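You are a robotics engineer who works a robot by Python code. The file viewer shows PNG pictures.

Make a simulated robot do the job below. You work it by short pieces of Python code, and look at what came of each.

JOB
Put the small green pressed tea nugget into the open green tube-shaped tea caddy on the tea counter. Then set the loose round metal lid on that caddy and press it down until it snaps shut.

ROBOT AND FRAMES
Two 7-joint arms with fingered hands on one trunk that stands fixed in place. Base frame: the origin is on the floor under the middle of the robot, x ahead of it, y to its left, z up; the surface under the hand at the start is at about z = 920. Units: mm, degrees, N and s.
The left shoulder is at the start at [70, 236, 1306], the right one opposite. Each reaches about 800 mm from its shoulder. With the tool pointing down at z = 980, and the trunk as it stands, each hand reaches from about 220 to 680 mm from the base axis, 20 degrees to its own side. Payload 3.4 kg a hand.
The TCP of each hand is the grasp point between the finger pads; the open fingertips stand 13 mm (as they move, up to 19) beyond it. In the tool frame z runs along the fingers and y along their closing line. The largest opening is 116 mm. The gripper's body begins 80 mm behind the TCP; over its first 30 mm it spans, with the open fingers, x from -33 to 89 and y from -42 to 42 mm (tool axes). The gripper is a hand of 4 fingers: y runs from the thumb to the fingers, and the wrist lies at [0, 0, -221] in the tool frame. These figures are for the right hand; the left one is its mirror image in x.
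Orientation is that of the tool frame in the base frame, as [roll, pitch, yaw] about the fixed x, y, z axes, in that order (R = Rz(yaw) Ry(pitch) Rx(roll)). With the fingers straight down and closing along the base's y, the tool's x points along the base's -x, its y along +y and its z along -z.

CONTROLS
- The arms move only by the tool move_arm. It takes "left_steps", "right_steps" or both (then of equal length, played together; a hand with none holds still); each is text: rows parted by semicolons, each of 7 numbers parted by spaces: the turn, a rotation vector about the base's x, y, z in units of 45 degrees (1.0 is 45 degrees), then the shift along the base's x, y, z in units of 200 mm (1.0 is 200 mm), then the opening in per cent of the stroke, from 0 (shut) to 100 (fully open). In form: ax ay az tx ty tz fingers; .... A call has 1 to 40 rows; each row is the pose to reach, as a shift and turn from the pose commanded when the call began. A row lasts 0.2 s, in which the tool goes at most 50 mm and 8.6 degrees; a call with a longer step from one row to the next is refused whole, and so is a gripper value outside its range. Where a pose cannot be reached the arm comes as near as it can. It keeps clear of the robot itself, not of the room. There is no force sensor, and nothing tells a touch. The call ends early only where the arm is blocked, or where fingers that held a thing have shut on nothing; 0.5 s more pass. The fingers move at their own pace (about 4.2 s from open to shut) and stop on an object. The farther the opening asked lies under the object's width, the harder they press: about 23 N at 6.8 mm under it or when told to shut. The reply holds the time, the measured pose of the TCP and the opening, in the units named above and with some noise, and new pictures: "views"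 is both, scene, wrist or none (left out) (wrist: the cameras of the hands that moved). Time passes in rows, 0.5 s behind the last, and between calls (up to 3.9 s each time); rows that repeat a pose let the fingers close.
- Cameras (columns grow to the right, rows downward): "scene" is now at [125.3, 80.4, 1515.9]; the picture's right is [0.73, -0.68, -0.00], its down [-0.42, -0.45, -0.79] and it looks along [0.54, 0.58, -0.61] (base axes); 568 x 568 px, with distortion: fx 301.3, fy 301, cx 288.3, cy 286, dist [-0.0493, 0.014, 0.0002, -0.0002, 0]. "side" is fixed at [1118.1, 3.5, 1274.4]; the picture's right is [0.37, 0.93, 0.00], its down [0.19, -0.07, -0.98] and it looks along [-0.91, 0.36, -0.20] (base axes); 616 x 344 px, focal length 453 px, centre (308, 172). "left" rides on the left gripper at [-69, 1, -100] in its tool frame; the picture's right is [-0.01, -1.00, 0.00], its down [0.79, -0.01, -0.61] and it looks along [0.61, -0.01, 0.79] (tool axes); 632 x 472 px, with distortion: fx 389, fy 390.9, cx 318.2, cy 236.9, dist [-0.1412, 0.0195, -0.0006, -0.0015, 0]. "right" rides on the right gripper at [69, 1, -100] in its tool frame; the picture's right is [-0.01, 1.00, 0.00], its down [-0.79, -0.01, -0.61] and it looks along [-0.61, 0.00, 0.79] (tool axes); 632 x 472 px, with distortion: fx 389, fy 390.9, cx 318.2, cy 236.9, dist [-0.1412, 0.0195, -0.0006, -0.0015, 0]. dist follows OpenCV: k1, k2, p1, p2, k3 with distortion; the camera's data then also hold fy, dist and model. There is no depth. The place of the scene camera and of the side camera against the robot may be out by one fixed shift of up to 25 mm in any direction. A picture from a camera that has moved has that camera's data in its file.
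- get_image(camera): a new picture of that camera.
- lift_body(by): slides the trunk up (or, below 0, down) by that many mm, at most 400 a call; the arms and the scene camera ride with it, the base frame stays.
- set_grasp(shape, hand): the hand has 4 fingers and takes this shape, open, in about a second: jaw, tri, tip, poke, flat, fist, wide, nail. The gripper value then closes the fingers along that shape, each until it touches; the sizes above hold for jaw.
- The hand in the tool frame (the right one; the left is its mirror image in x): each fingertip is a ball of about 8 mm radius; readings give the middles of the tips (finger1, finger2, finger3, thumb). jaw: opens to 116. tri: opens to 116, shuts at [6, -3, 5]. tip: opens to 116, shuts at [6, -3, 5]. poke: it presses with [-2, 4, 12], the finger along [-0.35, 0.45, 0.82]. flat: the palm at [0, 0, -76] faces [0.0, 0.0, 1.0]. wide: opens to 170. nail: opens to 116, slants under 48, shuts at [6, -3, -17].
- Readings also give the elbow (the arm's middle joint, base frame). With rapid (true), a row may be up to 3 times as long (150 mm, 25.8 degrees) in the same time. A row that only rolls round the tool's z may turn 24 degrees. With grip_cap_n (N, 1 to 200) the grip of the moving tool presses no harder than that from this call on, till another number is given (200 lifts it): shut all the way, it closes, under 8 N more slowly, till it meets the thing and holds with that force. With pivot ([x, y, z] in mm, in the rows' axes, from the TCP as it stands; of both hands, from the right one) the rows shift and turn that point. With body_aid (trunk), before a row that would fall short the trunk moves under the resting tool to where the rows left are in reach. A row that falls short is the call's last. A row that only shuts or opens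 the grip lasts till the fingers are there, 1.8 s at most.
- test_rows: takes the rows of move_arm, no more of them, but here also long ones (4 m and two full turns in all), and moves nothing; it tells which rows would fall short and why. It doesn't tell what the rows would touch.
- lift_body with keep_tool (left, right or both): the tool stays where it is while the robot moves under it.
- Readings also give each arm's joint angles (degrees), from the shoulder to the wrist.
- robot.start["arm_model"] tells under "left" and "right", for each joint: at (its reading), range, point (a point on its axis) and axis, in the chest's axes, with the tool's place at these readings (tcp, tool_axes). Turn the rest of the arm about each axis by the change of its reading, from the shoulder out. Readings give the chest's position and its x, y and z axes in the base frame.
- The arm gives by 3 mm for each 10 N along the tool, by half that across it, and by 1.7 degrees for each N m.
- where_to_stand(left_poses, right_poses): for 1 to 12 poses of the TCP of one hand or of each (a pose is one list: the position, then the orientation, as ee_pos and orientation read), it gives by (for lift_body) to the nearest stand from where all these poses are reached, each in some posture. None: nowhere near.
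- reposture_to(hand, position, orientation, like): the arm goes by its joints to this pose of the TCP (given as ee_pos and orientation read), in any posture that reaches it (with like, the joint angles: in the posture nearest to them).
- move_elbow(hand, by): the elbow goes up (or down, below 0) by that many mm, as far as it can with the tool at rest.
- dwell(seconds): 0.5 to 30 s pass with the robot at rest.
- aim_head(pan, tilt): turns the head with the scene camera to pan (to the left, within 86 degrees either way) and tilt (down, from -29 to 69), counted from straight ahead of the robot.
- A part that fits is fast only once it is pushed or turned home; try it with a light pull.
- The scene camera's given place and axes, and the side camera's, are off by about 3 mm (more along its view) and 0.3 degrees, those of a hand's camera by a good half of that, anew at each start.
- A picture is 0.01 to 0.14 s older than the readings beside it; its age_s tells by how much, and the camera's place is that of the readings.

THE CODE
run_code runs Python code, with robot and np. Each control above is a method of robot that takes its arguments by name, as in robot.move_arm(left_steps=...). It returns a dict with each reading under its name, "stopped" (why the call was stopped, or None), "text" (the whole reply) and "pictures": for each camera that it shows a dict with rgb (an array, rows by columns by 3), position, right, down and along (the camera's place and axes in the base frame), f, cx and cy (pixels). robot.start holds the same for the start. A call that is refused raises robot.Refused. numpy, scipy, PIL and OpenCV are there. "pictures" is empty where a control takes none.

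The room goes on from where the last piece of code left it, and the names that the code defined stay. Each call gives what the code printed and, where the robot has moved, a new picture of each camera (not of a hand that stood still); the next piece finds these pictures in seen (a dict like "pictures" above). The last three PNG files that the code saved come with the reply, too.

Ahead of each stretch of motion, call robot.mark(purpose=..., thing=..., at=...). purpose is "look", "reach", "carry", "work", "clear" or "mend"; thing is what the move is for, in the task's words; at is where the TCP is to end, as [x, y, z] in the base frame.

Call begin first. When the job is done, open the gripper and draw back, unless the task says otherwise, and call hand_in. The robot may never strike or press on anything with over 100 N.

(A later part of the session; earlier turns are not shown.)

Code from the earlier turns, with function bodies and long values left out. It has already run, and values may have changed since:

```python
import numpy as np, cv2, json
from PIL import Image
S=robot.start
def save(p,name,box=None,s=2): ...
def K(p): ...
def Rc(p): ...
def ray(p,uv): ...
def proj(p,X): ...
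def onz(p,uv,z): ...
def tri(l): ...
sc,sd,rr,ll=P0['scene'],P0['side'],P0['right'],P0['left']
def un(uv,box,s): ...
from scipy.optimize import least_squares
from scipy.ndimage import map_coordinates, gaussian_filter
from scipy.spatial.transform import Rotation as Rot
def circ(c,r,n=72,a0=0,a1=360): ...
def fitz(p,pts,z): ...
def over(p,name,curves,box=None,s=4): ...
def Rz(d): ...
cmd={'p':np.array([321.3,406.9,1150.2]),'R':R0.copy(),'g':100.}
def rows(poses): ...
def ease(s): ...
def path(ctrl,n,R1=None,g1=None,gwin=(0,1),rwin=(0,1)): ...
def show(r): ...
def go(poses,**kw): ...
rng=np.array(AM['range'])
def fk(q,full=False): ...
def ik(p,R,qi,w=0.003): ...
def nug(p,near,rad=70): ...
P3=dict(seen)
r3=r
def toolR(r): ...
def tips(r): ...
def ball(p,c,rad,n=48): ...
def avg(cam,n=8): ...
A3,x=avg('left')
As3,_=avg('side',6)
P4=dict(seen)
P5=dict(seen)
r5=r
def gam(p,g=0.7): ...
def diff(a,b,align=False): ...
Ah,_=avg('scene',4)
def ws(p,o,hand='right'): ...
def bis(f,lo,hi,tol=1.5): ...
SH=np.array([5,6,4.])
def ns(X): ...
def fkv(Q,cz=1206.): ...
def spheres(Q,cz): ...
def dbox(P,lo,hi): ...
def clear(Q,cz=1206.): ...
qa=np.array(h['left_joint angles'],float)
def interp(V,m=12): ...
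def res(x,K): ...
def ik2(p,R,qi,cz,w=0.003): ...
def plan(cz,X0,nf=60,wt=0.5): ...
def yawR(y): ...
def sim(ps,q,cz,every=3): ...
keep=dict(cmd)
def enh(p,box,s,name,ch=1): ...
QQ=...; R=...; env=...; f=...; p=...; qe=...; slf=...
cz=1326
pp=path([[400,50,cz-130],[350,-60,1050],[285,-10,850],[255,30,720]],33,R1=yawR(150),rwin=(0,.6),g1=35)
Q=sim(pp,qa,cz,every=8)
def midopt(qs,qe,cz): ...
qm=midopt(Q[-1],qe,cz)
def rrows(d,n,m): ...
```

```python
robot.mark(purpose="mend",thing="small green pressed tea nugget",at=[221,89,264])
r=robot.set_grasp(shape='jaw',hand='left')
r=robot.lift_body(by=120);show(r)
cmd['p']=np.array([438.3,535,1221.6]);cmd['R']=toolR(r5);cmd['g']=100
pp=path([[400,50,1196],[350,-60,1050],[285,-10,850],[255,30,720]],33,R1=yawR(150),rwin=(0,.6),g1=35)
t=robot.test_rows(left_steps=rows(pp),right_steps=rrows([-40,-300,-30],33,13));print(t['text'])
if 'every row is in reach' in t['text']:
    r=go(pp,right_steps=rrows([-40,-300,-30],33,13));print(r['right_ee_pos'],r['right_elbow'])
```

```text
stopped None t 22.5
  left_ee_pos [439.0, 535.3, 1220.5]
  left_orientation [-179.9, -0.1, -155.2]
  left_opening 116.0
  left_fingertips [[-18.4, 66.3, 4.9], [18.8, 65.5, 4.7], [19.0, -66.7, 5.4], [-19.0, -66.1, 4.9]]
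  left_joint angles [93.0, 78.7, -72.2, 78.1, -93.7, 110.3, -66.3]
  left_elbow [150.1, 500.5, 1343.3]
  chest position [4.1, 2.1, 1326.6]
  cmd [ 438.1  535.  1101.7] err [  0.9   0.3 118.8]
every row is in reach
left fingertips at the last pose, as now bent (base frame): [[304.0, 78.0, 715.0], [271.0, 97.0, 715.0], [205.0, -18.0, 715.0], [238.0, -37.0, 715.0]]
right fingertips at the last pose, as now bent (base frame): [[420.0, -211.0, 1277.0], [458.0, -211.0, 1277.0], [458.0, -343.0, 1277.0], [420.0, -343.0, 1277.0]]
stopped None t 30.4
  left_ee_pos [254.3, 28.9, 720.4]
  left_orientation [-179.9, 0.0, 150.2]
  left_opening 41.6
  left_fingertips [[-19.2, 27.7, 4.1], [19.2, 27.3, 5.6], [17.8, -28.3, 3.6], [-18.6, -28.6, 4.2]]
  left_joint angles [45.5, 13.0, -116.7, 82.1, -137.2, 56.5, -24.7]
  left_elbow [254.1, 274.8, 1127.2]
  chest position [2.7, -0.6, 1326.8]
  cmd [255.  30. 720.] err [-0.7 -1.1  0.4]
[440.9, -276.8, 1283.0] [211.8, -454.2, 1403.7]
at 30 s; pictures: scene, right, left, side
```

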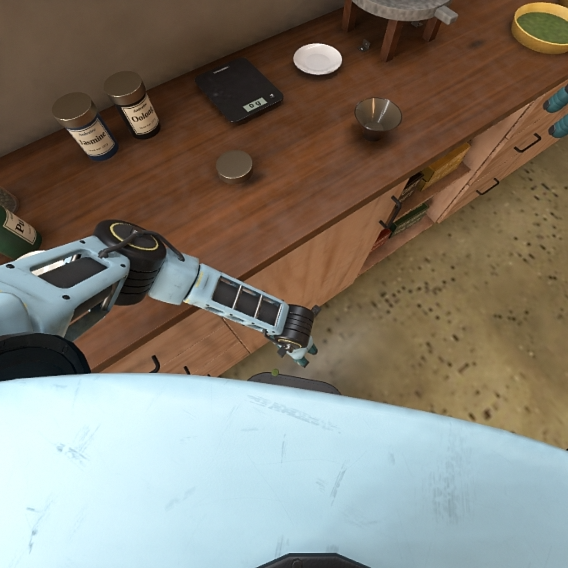

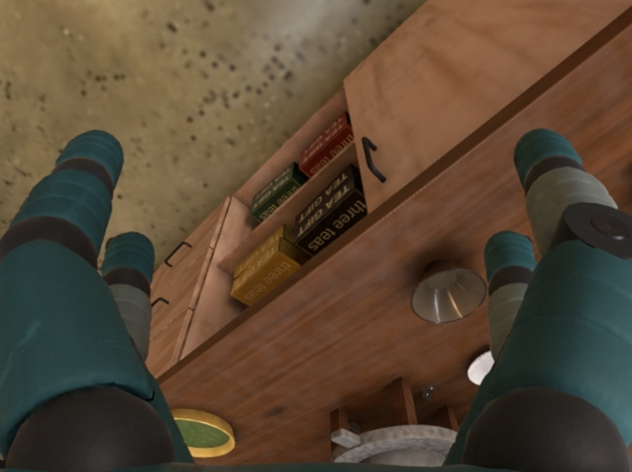

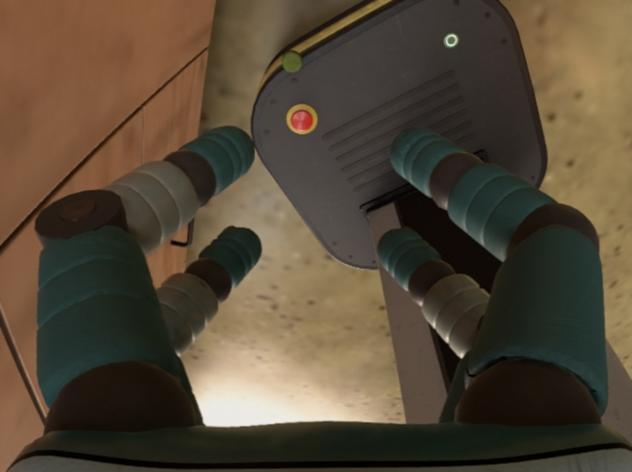

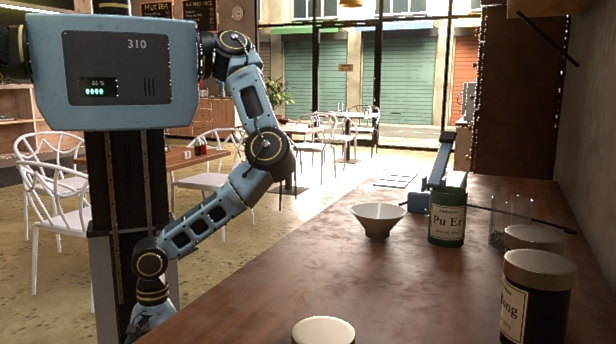

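```python
P6=dict(seen);r6=r
def shifted(p):
    q=dict(p);q['position']=np.array(p['position'])+SH;return q
c6,st6=nug(P6['left'],(292,62),13);print(c6,st6)
X,e=tri([(P6['left'],c6),(shifted(Ah),(273.6,368.8))]);print(X,e)
for z in (255,260,270): print(onz(P6['left'],c6,z),'button',onz(P6['left'],(302,119),z),onz(P6['left'],(302,104),z))
save(gam(P6['left']),'a.png',(240,20,380,150),8)
save(gam(P6['side']),'b.png',(100,0,340,344),3)
for q in (qm,qe):
    p,R,J=fkv(q,1326);print(q,p[0],Rot.from_matrix(R[0]).as_euler('xyz',degrees=True))
print(fkv(np.array(r['left_joint angles']),1326)[0])
```

```text
[291.5  61.5] [282  51  21  21 332]
[221.2  89.  261.7] [array([-0.1, -0.3, -0. ]), array([0.1, 0.3, 0. ])]
[220.   89.8 255. ] button [140.2 120.  255. ] [160.1 108.2 255. ]
[220.8  89.  260. ] button [141.8 118.9 260. ] [161.5 107.2 260. ]
[222.5  87.3 270. ] button [144.8 116.7 270. ] [164.2 105.3 270. ]
[   7.8   10.7 -103.5   44.   -88.4  -28.8   41.2] [192.4   0.1 624.6] [-179.1  -45.1  -54. ]
[ -7.2   8.7 -46.5  67.1   1.  -55.9 106.5] [221.  89. 636.] [180.  -0. 150.]
[[257.1  32.9 718.9]]
at 30 s; pictures: a.png, b.png
```

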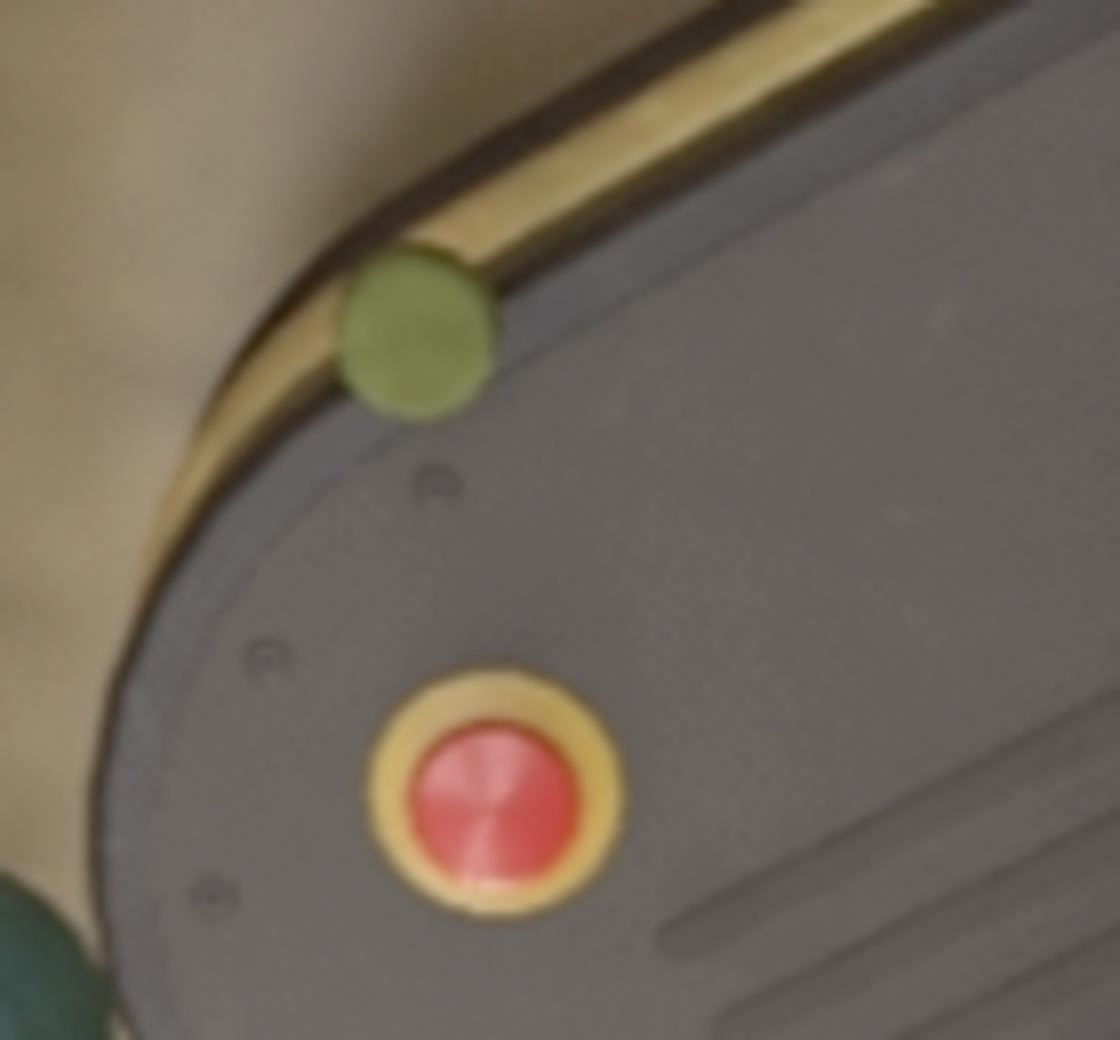

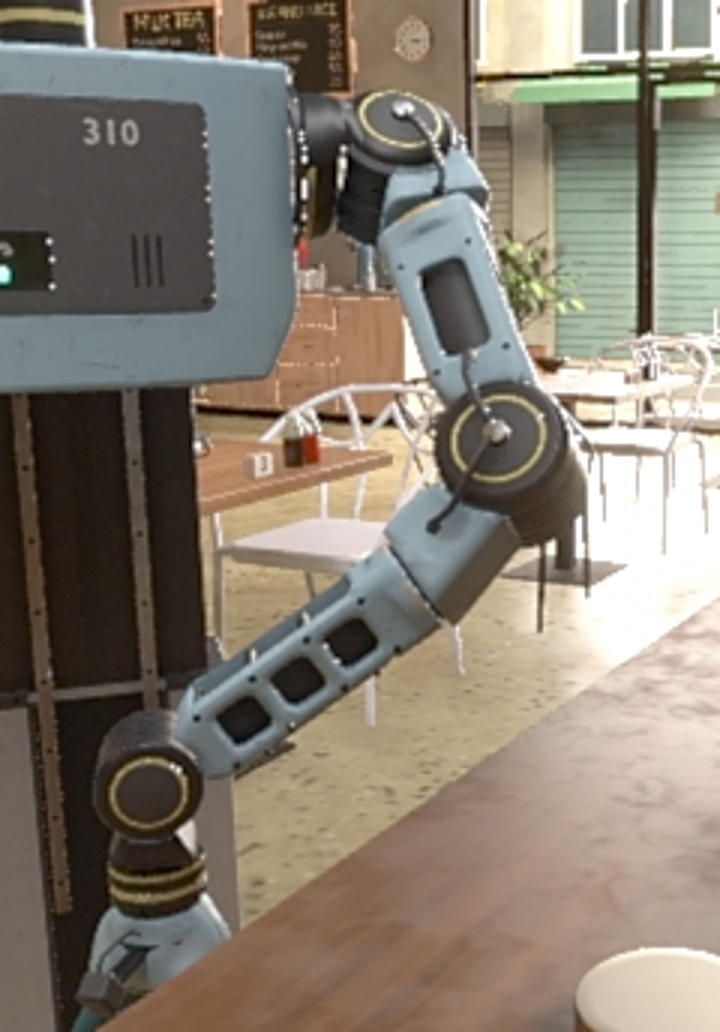

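```python
def repo(q,cz,p=None,o=None):
    P,R,J=fkv(q,cz)
    p=P[0]-[2.5,3,-1.5] if p is None else np.array(p,float)
    o=Rot.from_matrix(R[0]).as_euler('xyz',degrees=True) if o is None else np.array(o,float)
    r=robot.reposture_to(hand='left',position=[float(v) for v in p],orientation=[float(v) for v in o],like=[float(v) for v in q])
    cmd['p']=p;cmd['R']=Rot.from_euler('xyz',o,degrees=True).as_matrix();show(r);return r
robot.mark(purpose="mend",thing="small green pressed tea nugget",at=[221,89,264])
r=repo(qm,1326)
if not r['stopped'] and np.abs(np.array(r['left_joint angles'])-qm).max()<8:
    r=repo(qe,1326,[221,89,636],[180,0,150])
    print([round(clear(np.array(r['left_joint angles']),c)[0].min()) for c in np.linspace(1326,990,10)])
```

```text
stopped None t 32.5
  left_ee_pos [189.6, -3.3, 626.3]
  left_orientation [-179.0, -45.1, -54.0]
  left_opening 41.8
  left_fingertips [[-19.2, 27.7, 4.1], [19.6, 29.5, 4.3], [19.4, -29.7, 3.7], [-18.6, -28.6, 4.2]]
  left_joint angles [7.3, 11.1, -102.1, 44.3, -89.5, -28.6, 40.9]
  left_elbow [101.6, 260.5, 1054.4]
  chest position [1.9, -1.1, 1326.2]
  cmd [189.9  -2.9 626.1] err [-0.3 -0.4  0.2]
stopped None t 34.6
  left_ee_pos [221.5, 88.7, 636.2]
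  left_orientation [-179.9, 0.0, 150.1]
  left_opening 41.8
  left_fingertips [[-19.2, 27.7, 4.1], [19.6, 29.5, 4.3], [19.4, -29.7, 3.7], [-18.6, -28.6, 4.2]]
  left_joint angles [-8.2, 8.0, -43.8, 67.2, 0.1, -55.5, 104.4]
  left_elbow [49.1, 256.3, 1052.1]
  chest position [1.9, -1.0, 1325.7]
  cmd [221.  89. 636.] err [ 0.5 -0.3  0.2]
[63, 63, 63, 63, 63, 63, 62, 48, 45, 45]
at 35 s; pictures: scene, left, side
```

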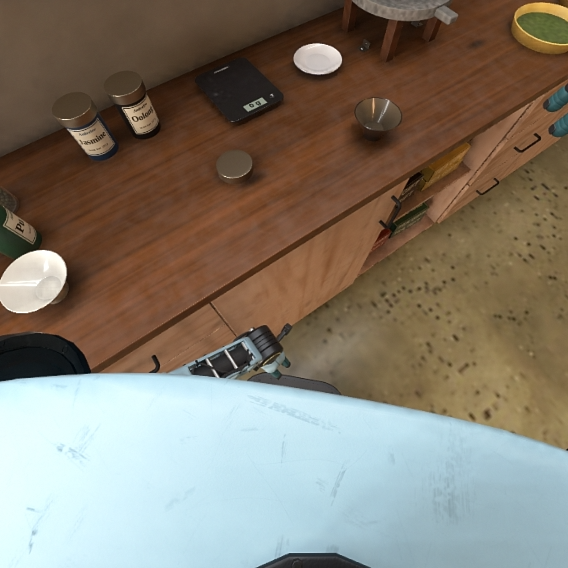

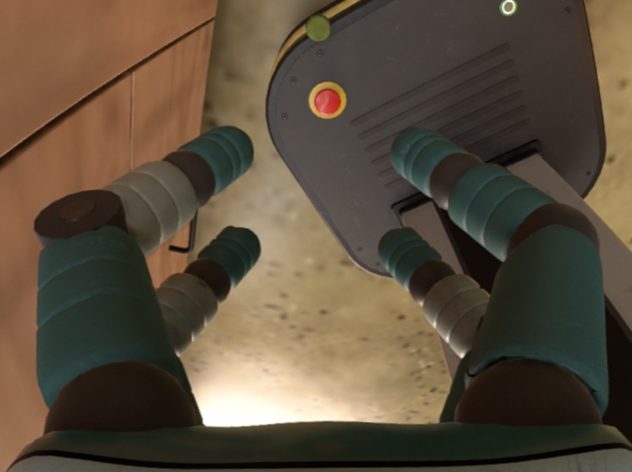

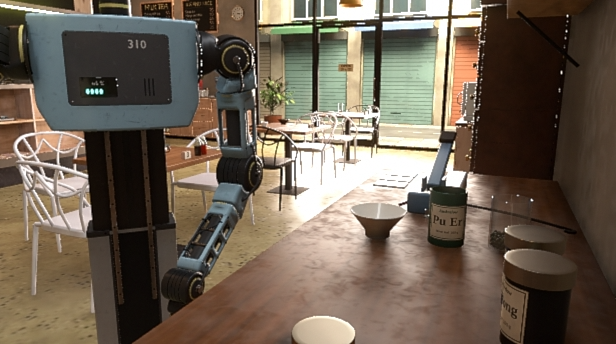

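```python
P7=dict(seen);q_top=np.array(r['left_joint angles'])
r=robot.lift_body(by=-335);cmd['p']=cmd['p']+[0,0,-335];show(r)
```

```text
stopped None t 39.1
  left_ee_pos [221.1, 89.4, 301.5]
  left_orientation [-180.0, -0.2, 150.0]
  left_opening 41.8
  left_fingertips [[-19.2, 27.7, 4.1], [19.6, 29.5, 4.3], [19.4, -29.7, 3.7], [-18.6, -28.6, 4.2]]
  left_joint angles [-8.1, 7.9, -43.8, 67.2, 0.1, -55.8, 104.4]
  left_elbow [50.9, 254.9, 715.2]
  chest position [1.5, -0.2, 992.3]
  cmd [221.  89. 301.] err [0.1 0.4 0.5]
at 39 s; pictures: scene, right, left, side
```

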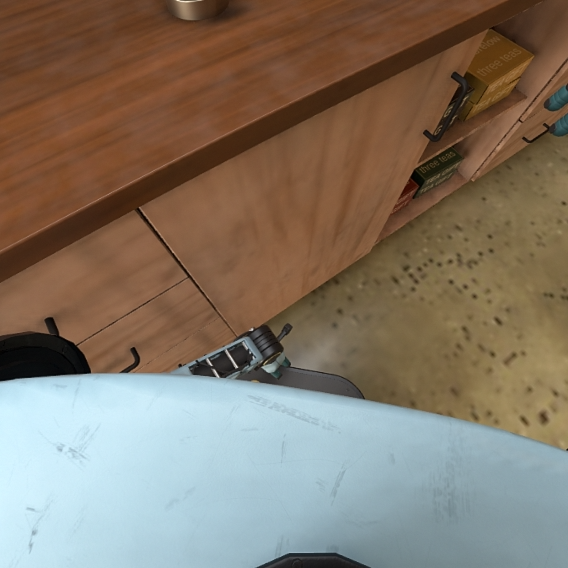

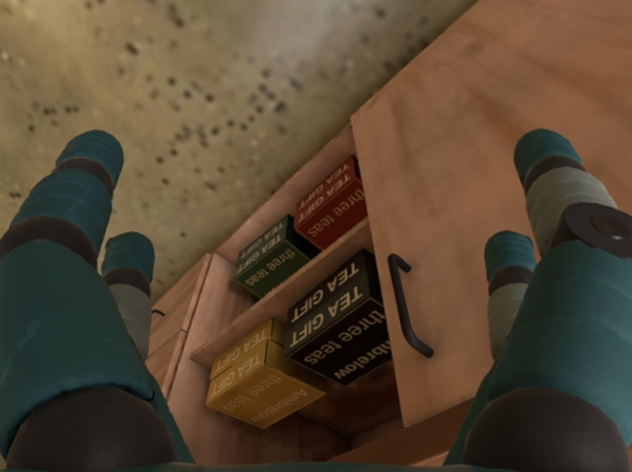

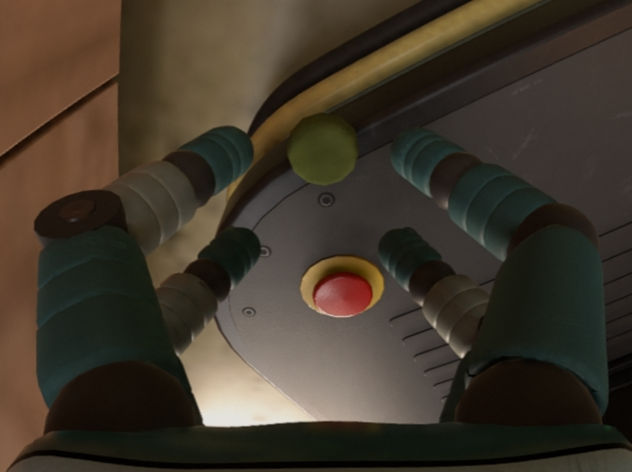

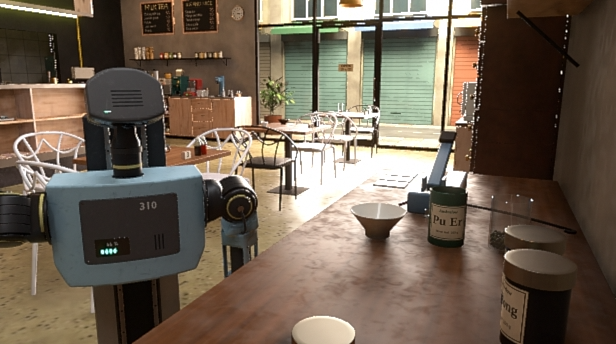

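```python
r8=r
A8,_=avg('left',4)
enh(A8,(275,100,370,195),12,'a.png')
def outline(p,c0,r0,n=72,w=8):
    im=cv2.GaussianBlur(np.asarray(p['rgb'],np.float32),(0,0),0.8)
    g=(im[...,1]-im[...,0])/(im.sum(2)+10)+0.5*(im[...,1]-im[...,2])/(im.sum(2)+10)
    out=[]
    for a in np.linspace(0,2*np.pi,n,endpoint=False):
        t=np.arange(r0-w,r0+w,.25);v=map_coordinates(g,[c0[1]+t*np.sin(a),c0[0]+t*np.cos(a)],order=1)
        d=gaussian_filter(np.gradient(v),3);i=d.argmin();out.append([c0[0]+t[i]*np.cos(a),c0[1]+t[i]*np.sin(a)])
    return np.array(out)
def cfit(O):
    s=least_squares(lambda x:np.hypot(O[:,0]-x[0],O[:,1]-x[1])-x[2],[*O.mean(0),35],loss='cauchy',f_scale=.8);return s.x
O=outline(A8,(322.5,148),35.5,w=5);c8=cfit(O);print(c8)
c7=cfit(outline(P7['left'],(318,27),12.5,w=4));print(c7)
print(tri([(A8,c8[:2]),(P7['left'],c7[:2]),(P6['left'],c6)]))
for z in (257,259,261,263):
    X=onz(A8,c8[:2],z);print(X,'dia',2*np.linalg.norm(onz(A8,(c8[0]+c8[2],c8[1]),z)-X),'tool',(X-r8['left_ee_pos'])@toolR(r8))
c4=cfit(outline(P4['left'],(321.5,149.5),48,w=5));print(c4)
for z in (927,929,931):
    X=onz(P4['left'],c4[:2],z);print(X,'dia',2*np.linalg.norm(onz(P4['left'],(c4[0]+c4[2],c4[1]),z)-X))
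for rr_,p in ((S,ll),(r3,P3['left']),(r5,P5['left']),(r6,P6['left']),(r8,A8)): print('cam in tool',(p['position']-np.array(rr_['left_ee_pos']))@toolR(rr_))
for z in (266,263,261,258):
    print(z,robot.test_rows(left_steps=rows(path([[221,89,z]],6,g1=20)))['text'].split('\n')[0])
```

```text
[322.7 149.2  35.7]
[317.7  27.7  13.5]
(array([221.8,  87.6, 261. ]), [array([-0.1, -1.2, -0.2]), array([ 0.9,  0.1, -0.1]), array([-0.7,  1.1,  0.3])])
[220.1  87.3 257. ] dia 29.155265873613775 tool [-0.3 -2.4 44.5]
[220.9  86.8 259. ] dia 28.756969891733817 tool [-1.2 -2.3 42.5]
[221.7  86.4 261. ] dia 28.358673909853838 tool [-2.1 -2.3 40.5]
[222.5  86.  263. ] dia 27.960377927973834 tool [-3.1 -2.3 38.5]
[321.2 149.6  48. ]
[597.8 385.8 927. ] dia 28.980196780222872
[598.7 385.8 929. ] dia 28.445013090837417
[599.6 385.9 931. ] dia 27.909829401451958
cam in tool [ -69.5    1.8 -101.9]
cam in tool [ -69.4    0.5 -101.8]
cam in tool [ -68.4    1.6 -100.3]
cam in tool [ -68.2    1.2 -101.5]
cam in tool [ -67.2    0.3 -102.1]
266 every row is in reach
263 every row is in reach
261 every row is in reach
258 left hand would fall short: row 6 (row 6: the arm would meet the robot's body; short by 4.0 mm and 0.0 degrees; no clear posture reaches the last pose from here; with body_aid the robot looks for a place from which the rows are in reach)
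at 39 s; pictures: scene, side, a.png
```

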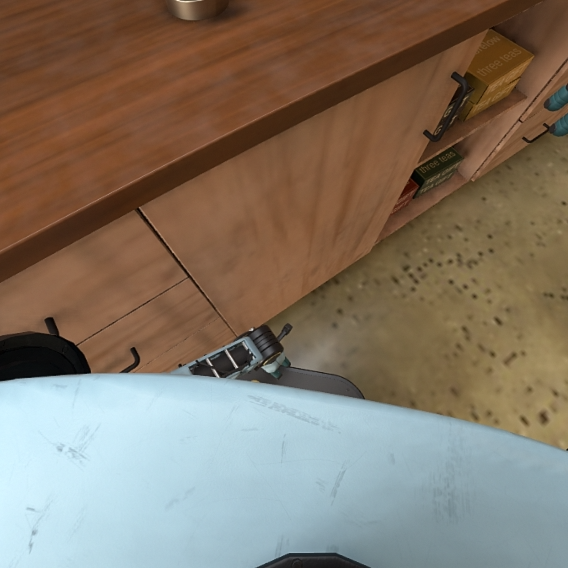

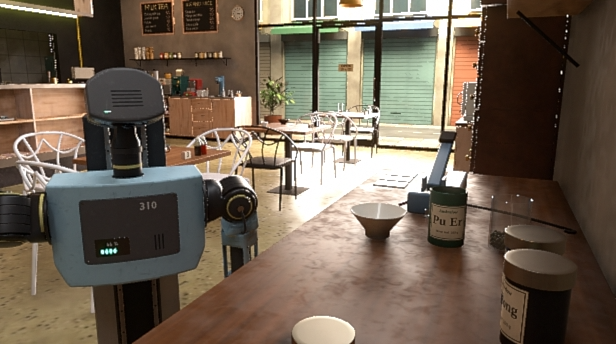

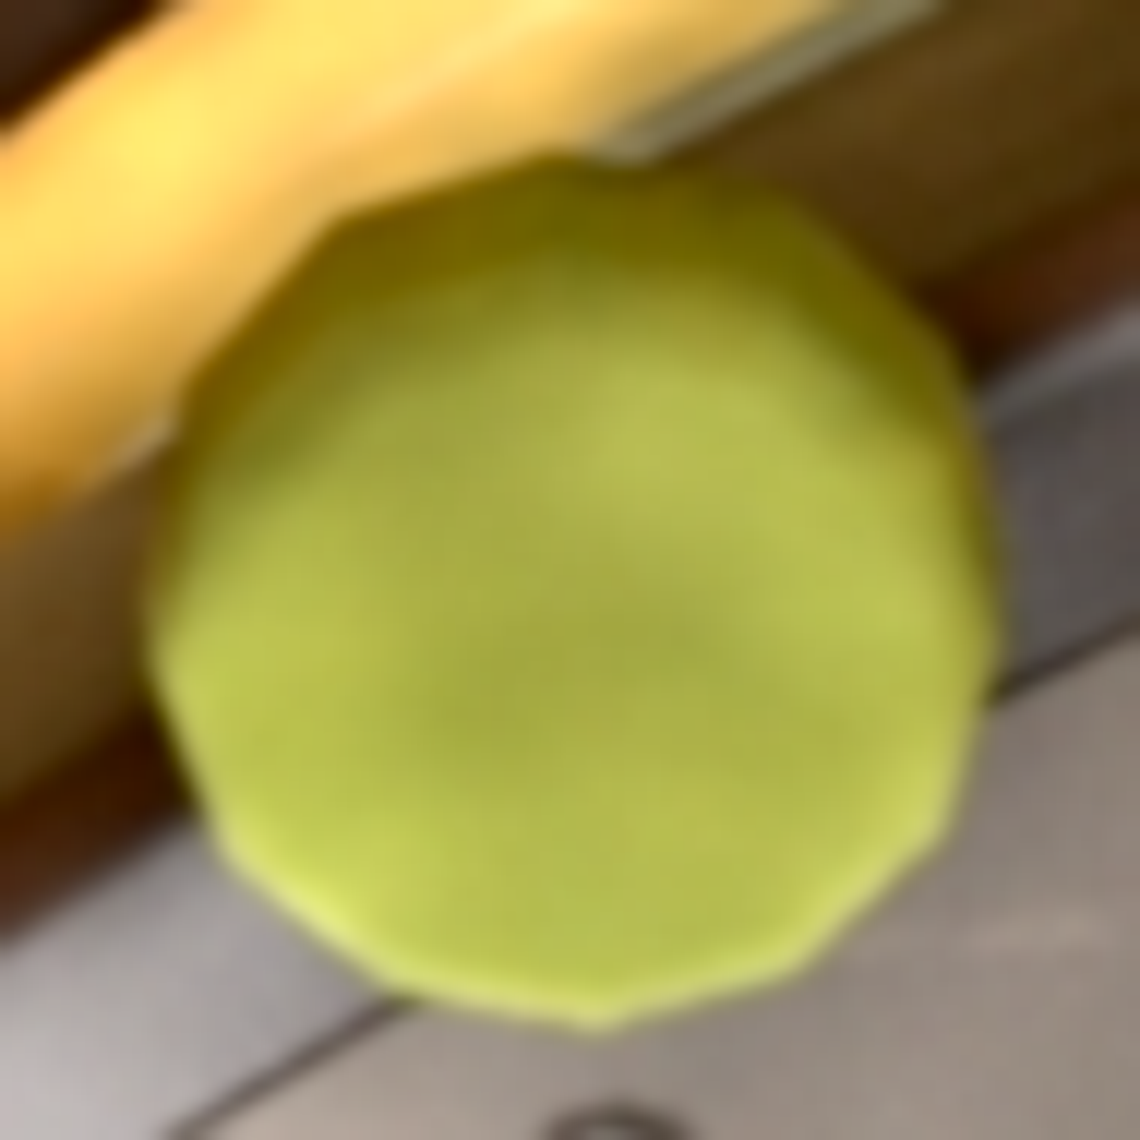

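```python
from scipy.spatial import ConvexHull
def verts(sh,c,ph,flip):
    r0,r1,r2,d0,d2=sh;a=np.radians(ph+np.arange(12)*30);s=-1 if flip else 1
    return np.vstack([np.c_[c[0]+r_*np.cos(a),c[1]+r_*np.sin(a),np.full(12,c[2]+s*z)] for r_,z in ((r0,-d0),(r1,0),(r2,d2))])
def sil(p,V,O):
    E=ConvexHull(proj(p,V)).equations;return (O@E[:,:2].T+E[:,2]).max(1)
def outline2(p,c0,r0,n=90,w=5):
    im=np.log(cv2.GaussianBlur(np.asarray(p['rgb'],np.float32),(0,0),0.6)+8)
    out=[]
    for a in np.linspace(0,2*np.pi,n,endpoint=False):
        t=np.arange(r0-w,r0+w,.2);v=np.array([map_coordinates(im[...,k],[c0[1]+t*np.sin(a),c0[0]+t*np.cos(a)],order=1) for k in range(3)])
        d=gaussian_filter(np.gradient(v,axis=1),(0,2));m=np.sqrt((d**2).sum(0)+16*np.maximum(0,d[0]-d[1])**2);i=m.argmax();out.append([c0[0]+t[i]*np.cos(a),c0[1]+t[i]*np.sin(a)])
    return np.array(out)
O8=outline2(A8,c8[:2],c8[2],w=3);O4=outline2(P4['left'],c4[:2],c4[2],w=4);O3=outline2(A3,(323.8,135),37,w=4);Os=outline2(As3,(409.6,313.6),9,n=36,w=3)
def f(x):
    sh=x[:5]
    return np.r_[sil(A8,verts(sh,[x[5],x[6],250+sh[4]],x[7],True),O8),sil(P4['left'],verts(sh,[x[8],x[9],920+sh[3]],x[10],False),O4),sil(A3,verts(sh,[x[11],x[12],920+sh[3]],x[10],False),O3),sil(As3,verts(sh,[x[13],x[14],916+sh[3]],x[10],False),Os)]
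bb=None
for p1 in (0,10,20):
    for p2 in (0,10,20):
        s=least_squares(f,[11.5,14,8.5,7,12,221,87,p1,597,386,p2,596,386,588,380],loss='soft_l1',f_scale=.4)
        if bb is None or s.cost<bb.cost: bb=s
print(bb.x.round(2).tolist(),np.std(bb.fun));NS=bb.x[:5]
over(gam(A8),'a.png',[verts(NS,[bb.x[5],bb.x[6],250+NS[4]],bb.x[7],True)],(275,100,370,195),9)
over(gam(P4['left']),'b.png',[verts(NS,[bb.x[8],bb.x[9],920+NS[3]],bb.x[10],False)],(260,90,385,210),7)
```

```text
[13.9, 15.15, 13.38, 7.27, 3.99, 219.55, 87.62, 4.36, 596.71, 385.81, 23.59, 595.9, 385.52, 583.65, 383.22] 0.6800018353733883
at 39 s; pictures: a.png, b.png
```

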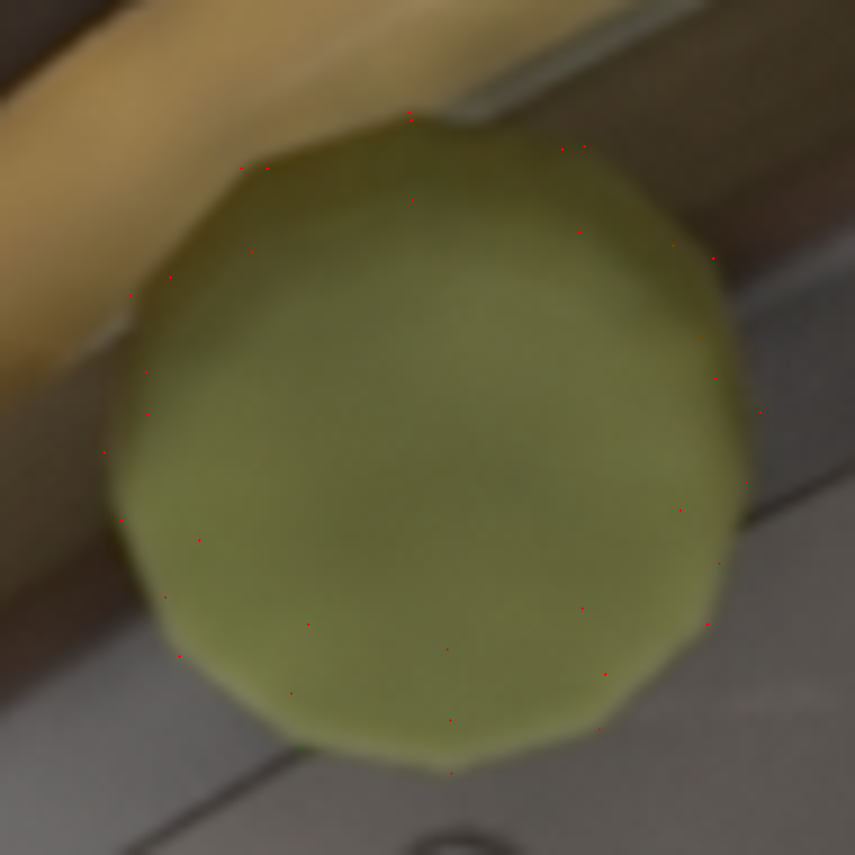

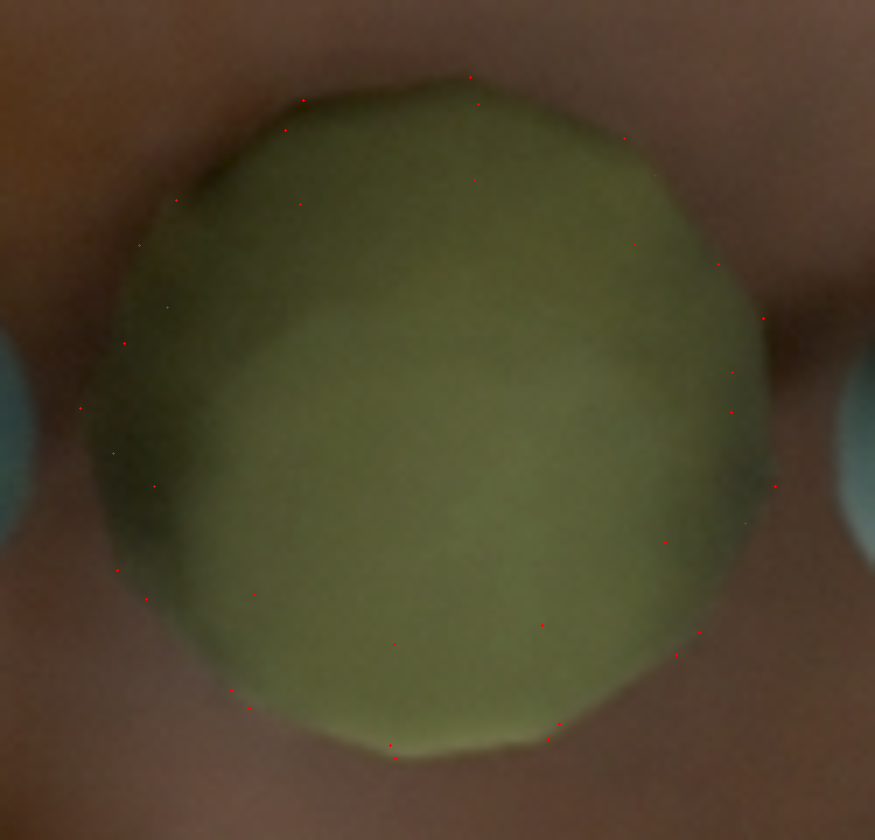

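```python
robot.mark(purpose="mend",thing="small green pressed tea nugget",at=[222.2,87.3,262.5])
r=go(path([[222.2,87.3,290],[222.2,87.3,262.5]],7,g1=17,gwin=(0,.7)),grip_cap_n=4);print(tips(r))
```

```text
stopped None t 40.9
  left_ee_pos [222.9, 87.2, 262.6]
  left_orientation [-180.0, -0.2, 150.0]
  left_opening 18.7
  left_fingertips [[-19.6, 17.5, 4.6], [18.6, 17.0, 5.6], [18.5, -18.4, 4.8], [-18.6, -18.7, 4.5]]
  left_joint angles [-2.3, 1.7, -43.6, 48.4, -0.4, -45.5, 103.9]
  left_elbow [77.9, 222.3, 717.3]
  chest position [1.6, -0.3, 992.4]
  cmd [222.2  87.3 262.5] err [ 0.7 -0.1  0.1]
[[248.6  92.6 257.9]
 [215.3 111.2 257.1]
 [197.7  80.5 257.9]
 [229.6  61.7 258. ]]
at 41 s; pictures: scene, left, side
```

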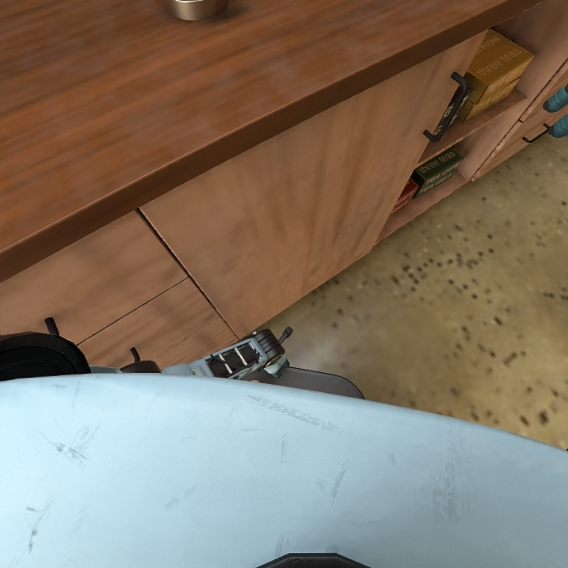

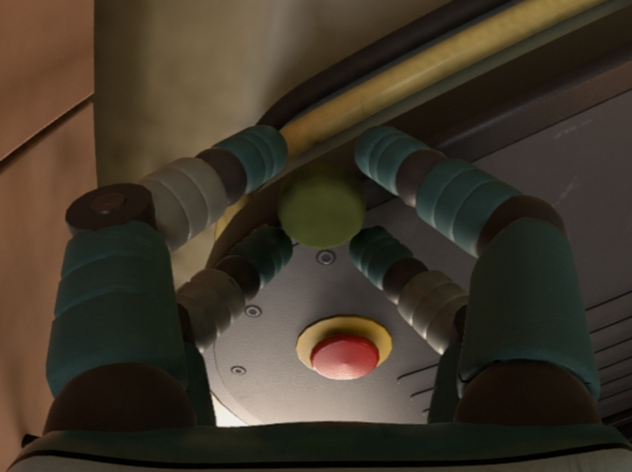

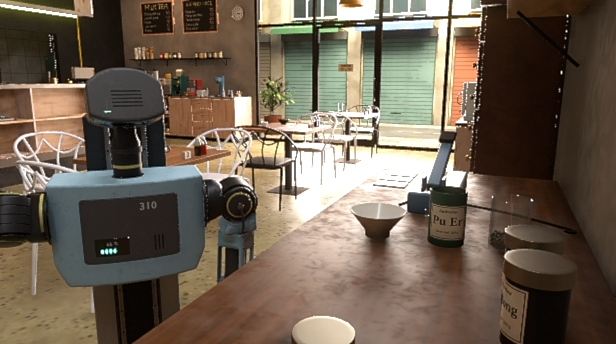

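```python
A9,_=avg('left',3)
r=go([(cmd['p'],cmd['R'],0)],grip_cap_n=4)
A10,_=avg('left',3)
def strip(L,name,box=(245,115,400,290),s=4):
    ims=[np.array(Image.fromarray(gam(p,.6)['rgb'].astype(np.uint8)).crop(box).resize(((box[2]-box[0])*s,(box[3]-box[1])*s),Image.BICUBIC)) for p in L]
    im=np.hstack(ims);im[::20*s,::4]=(255,255,255);Image.fromarray(im).save(name)
strip([A9,A10],'a.png')
```

```text
stopped None t 42.4
  left_ee_pos [222.9, 87.3, 262.6]
  left_orientation [-180.0, -0.2, 150.0]
  left_opening 0.0
  left_fingertips [[-19.2, 7.8, 5.1], [19.1, 9.7, 2.8], [19.4, -7.4, 4.3], [-18.2, -6.6, 3.8]]
  left_joint angles [-2.2, 1.7, -43.6, 48.4, -0.4, -45.5, 103.9]
  left_elbow [84.0, 225.7, 717.7]
  chest position [1.5, -0.3, 992.4]
  cmd [222.2  87.3 262.5] err [0.7 0.  0.1]
at 42 s; pictures: scene, left, side, a.png
```

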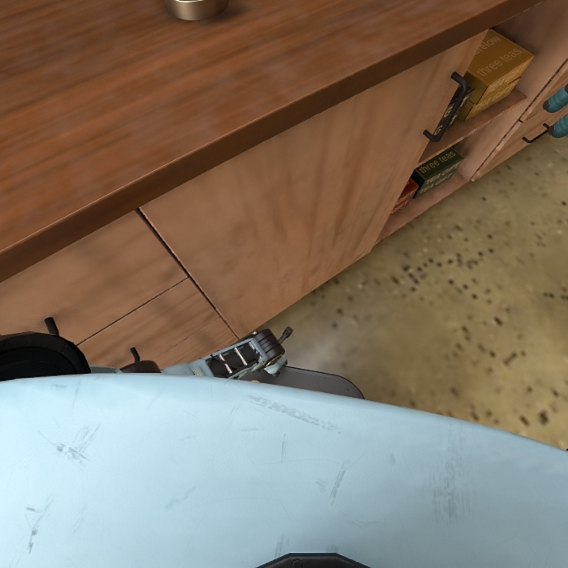

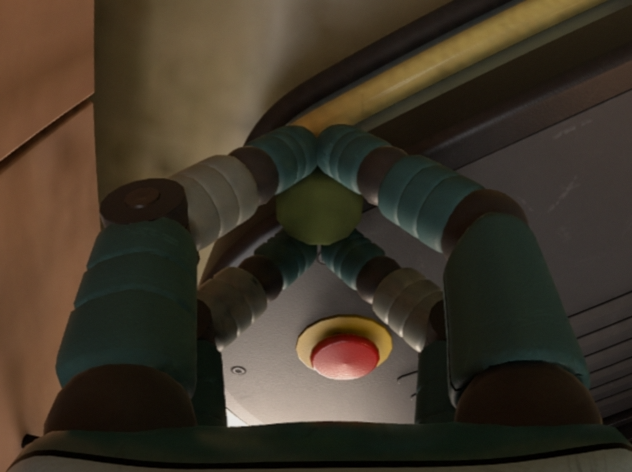

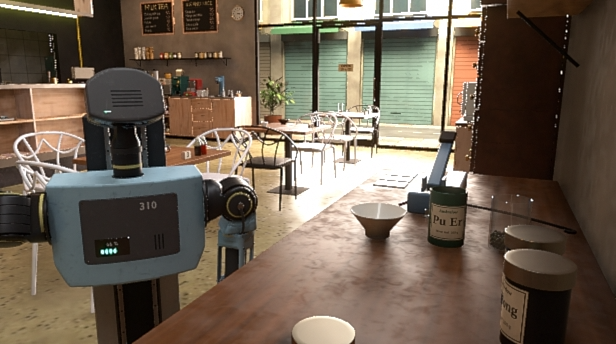

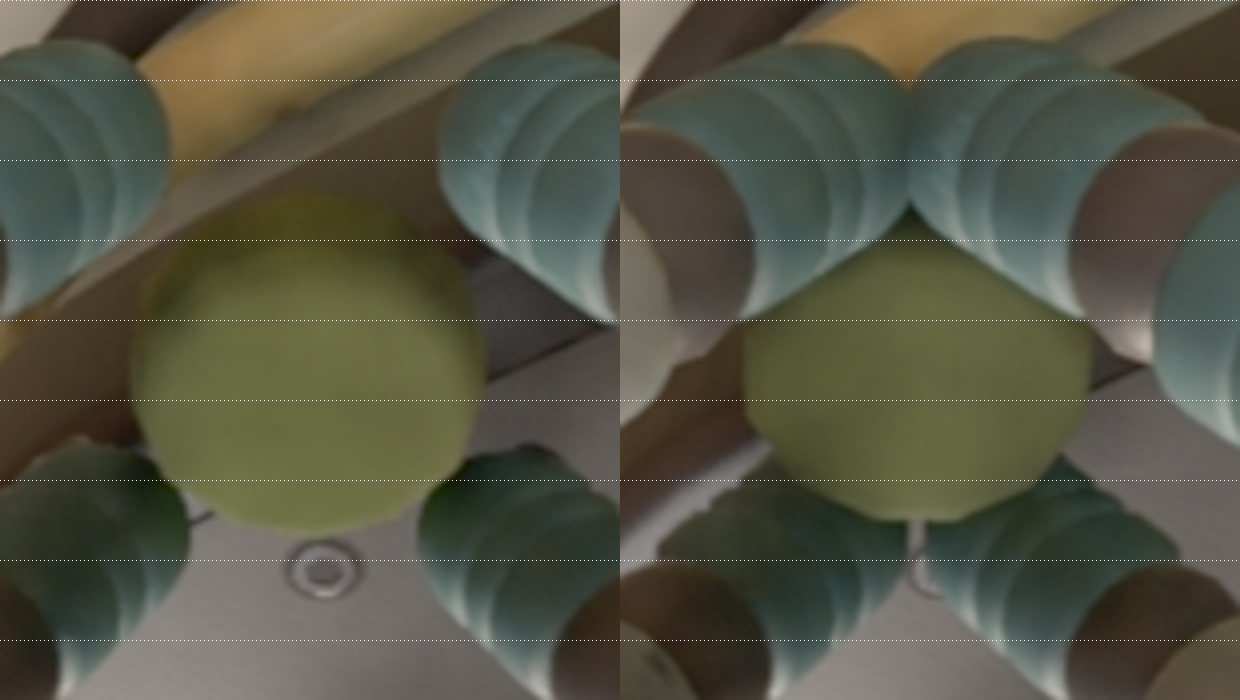

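```python
robot.mark(purpose="mend",thing="small green pressed tea nugget",at=[220,86,273])
r=go(path([[222.2,87.3,270],[220,86,273]],4))
A11,_=avg('left',3)
strip([A10,A11],'a.png')
```

```text
stopped None t 43.9
  left_ee_pos [219.6, 86.2, 272.4]
  left_orientation [-180.0, -0.2, 150.0]
  left_opening 0.0
  left_fingertips [[-19.3, 9.1, 4.5], [19.4, 8.1, 5.4], [19.4, -7.4, 4.3], [-19.1, -5.2, 5.0]]
  left_joint angles [-4.5, 3.4, -43.5, 54.2, -0.8, -48.6, 104.2]
  left_elbow [68.3, 233.4, 716.8]
  chest position [1.5, -0.3, 992.4]
  cmd [220.  86. 273.] err [-0.4  0.2 -0.6]
at 44 s; pictures: scene, left, side, a.png
```

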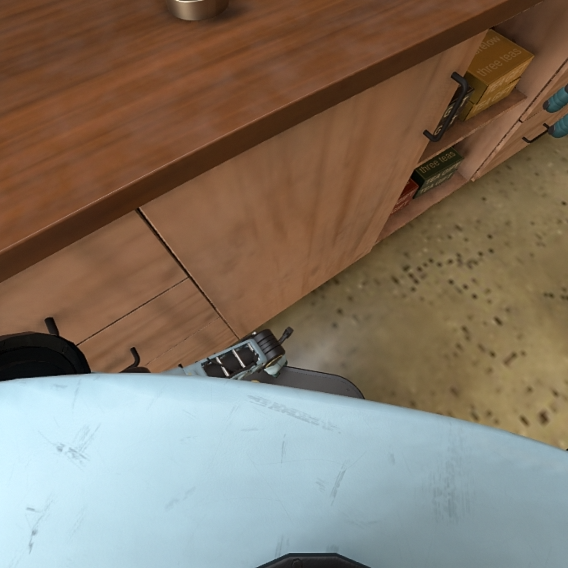

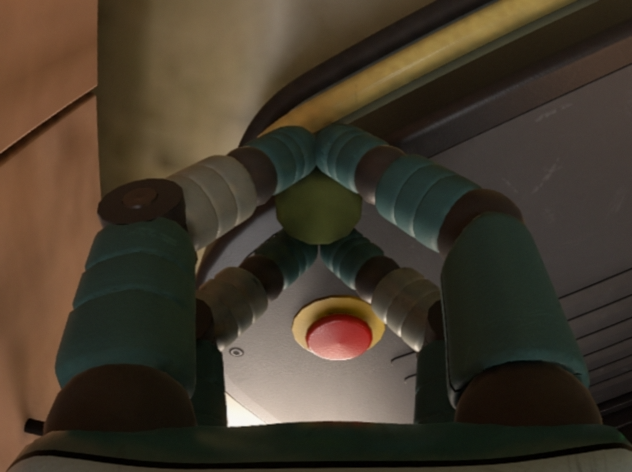

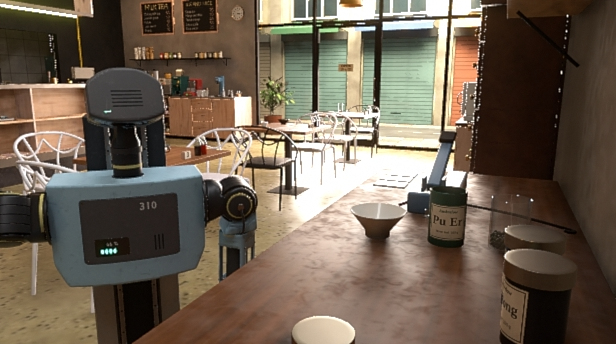

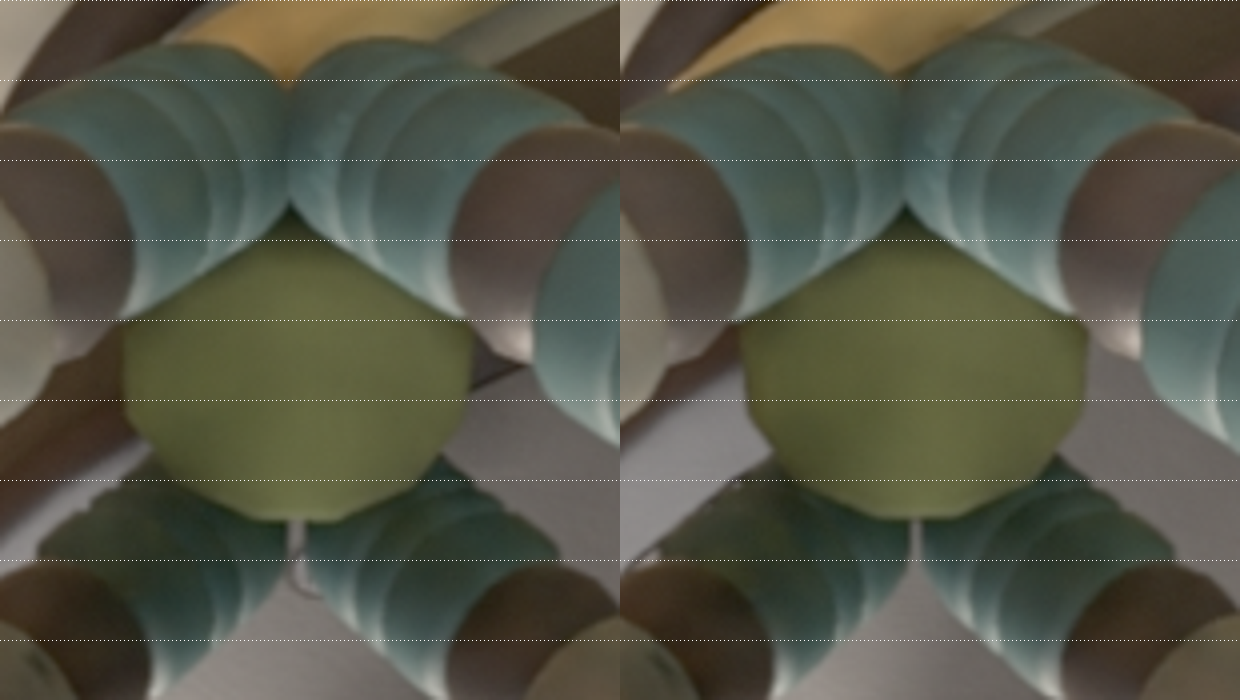

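```python
r=robot.dwell(seconds=5);show(r)
A12,_=avg('left',3)
strip([A11,A12],'a.png')
```

```text
stopped None t 48.9
  left_ee_pos [219.9, 85.9, 272.1]
  left_orientation [-180.0, -0.2, 150.0]
  left_opening 0.0
  left_fingertips [[-19.3, 9.1, 4.5], [19.4, 8.1, 5.4], [19.4, -7.4, 4.3], [-19.1, -5.2, 5.0]]
  left_joint angles [-4.4, 3.3, -43.5, 54.0, -0.8, -48.5, 104.2]
  left_elbow [65.8, 232.1, 716.5]
  chest position [1.5, -0.3, 992.4]
  cmd [220.  86. 273.] err [-0.1 -0.1 -0.9]
at 49 s; pictures: scene, side, a.png
```

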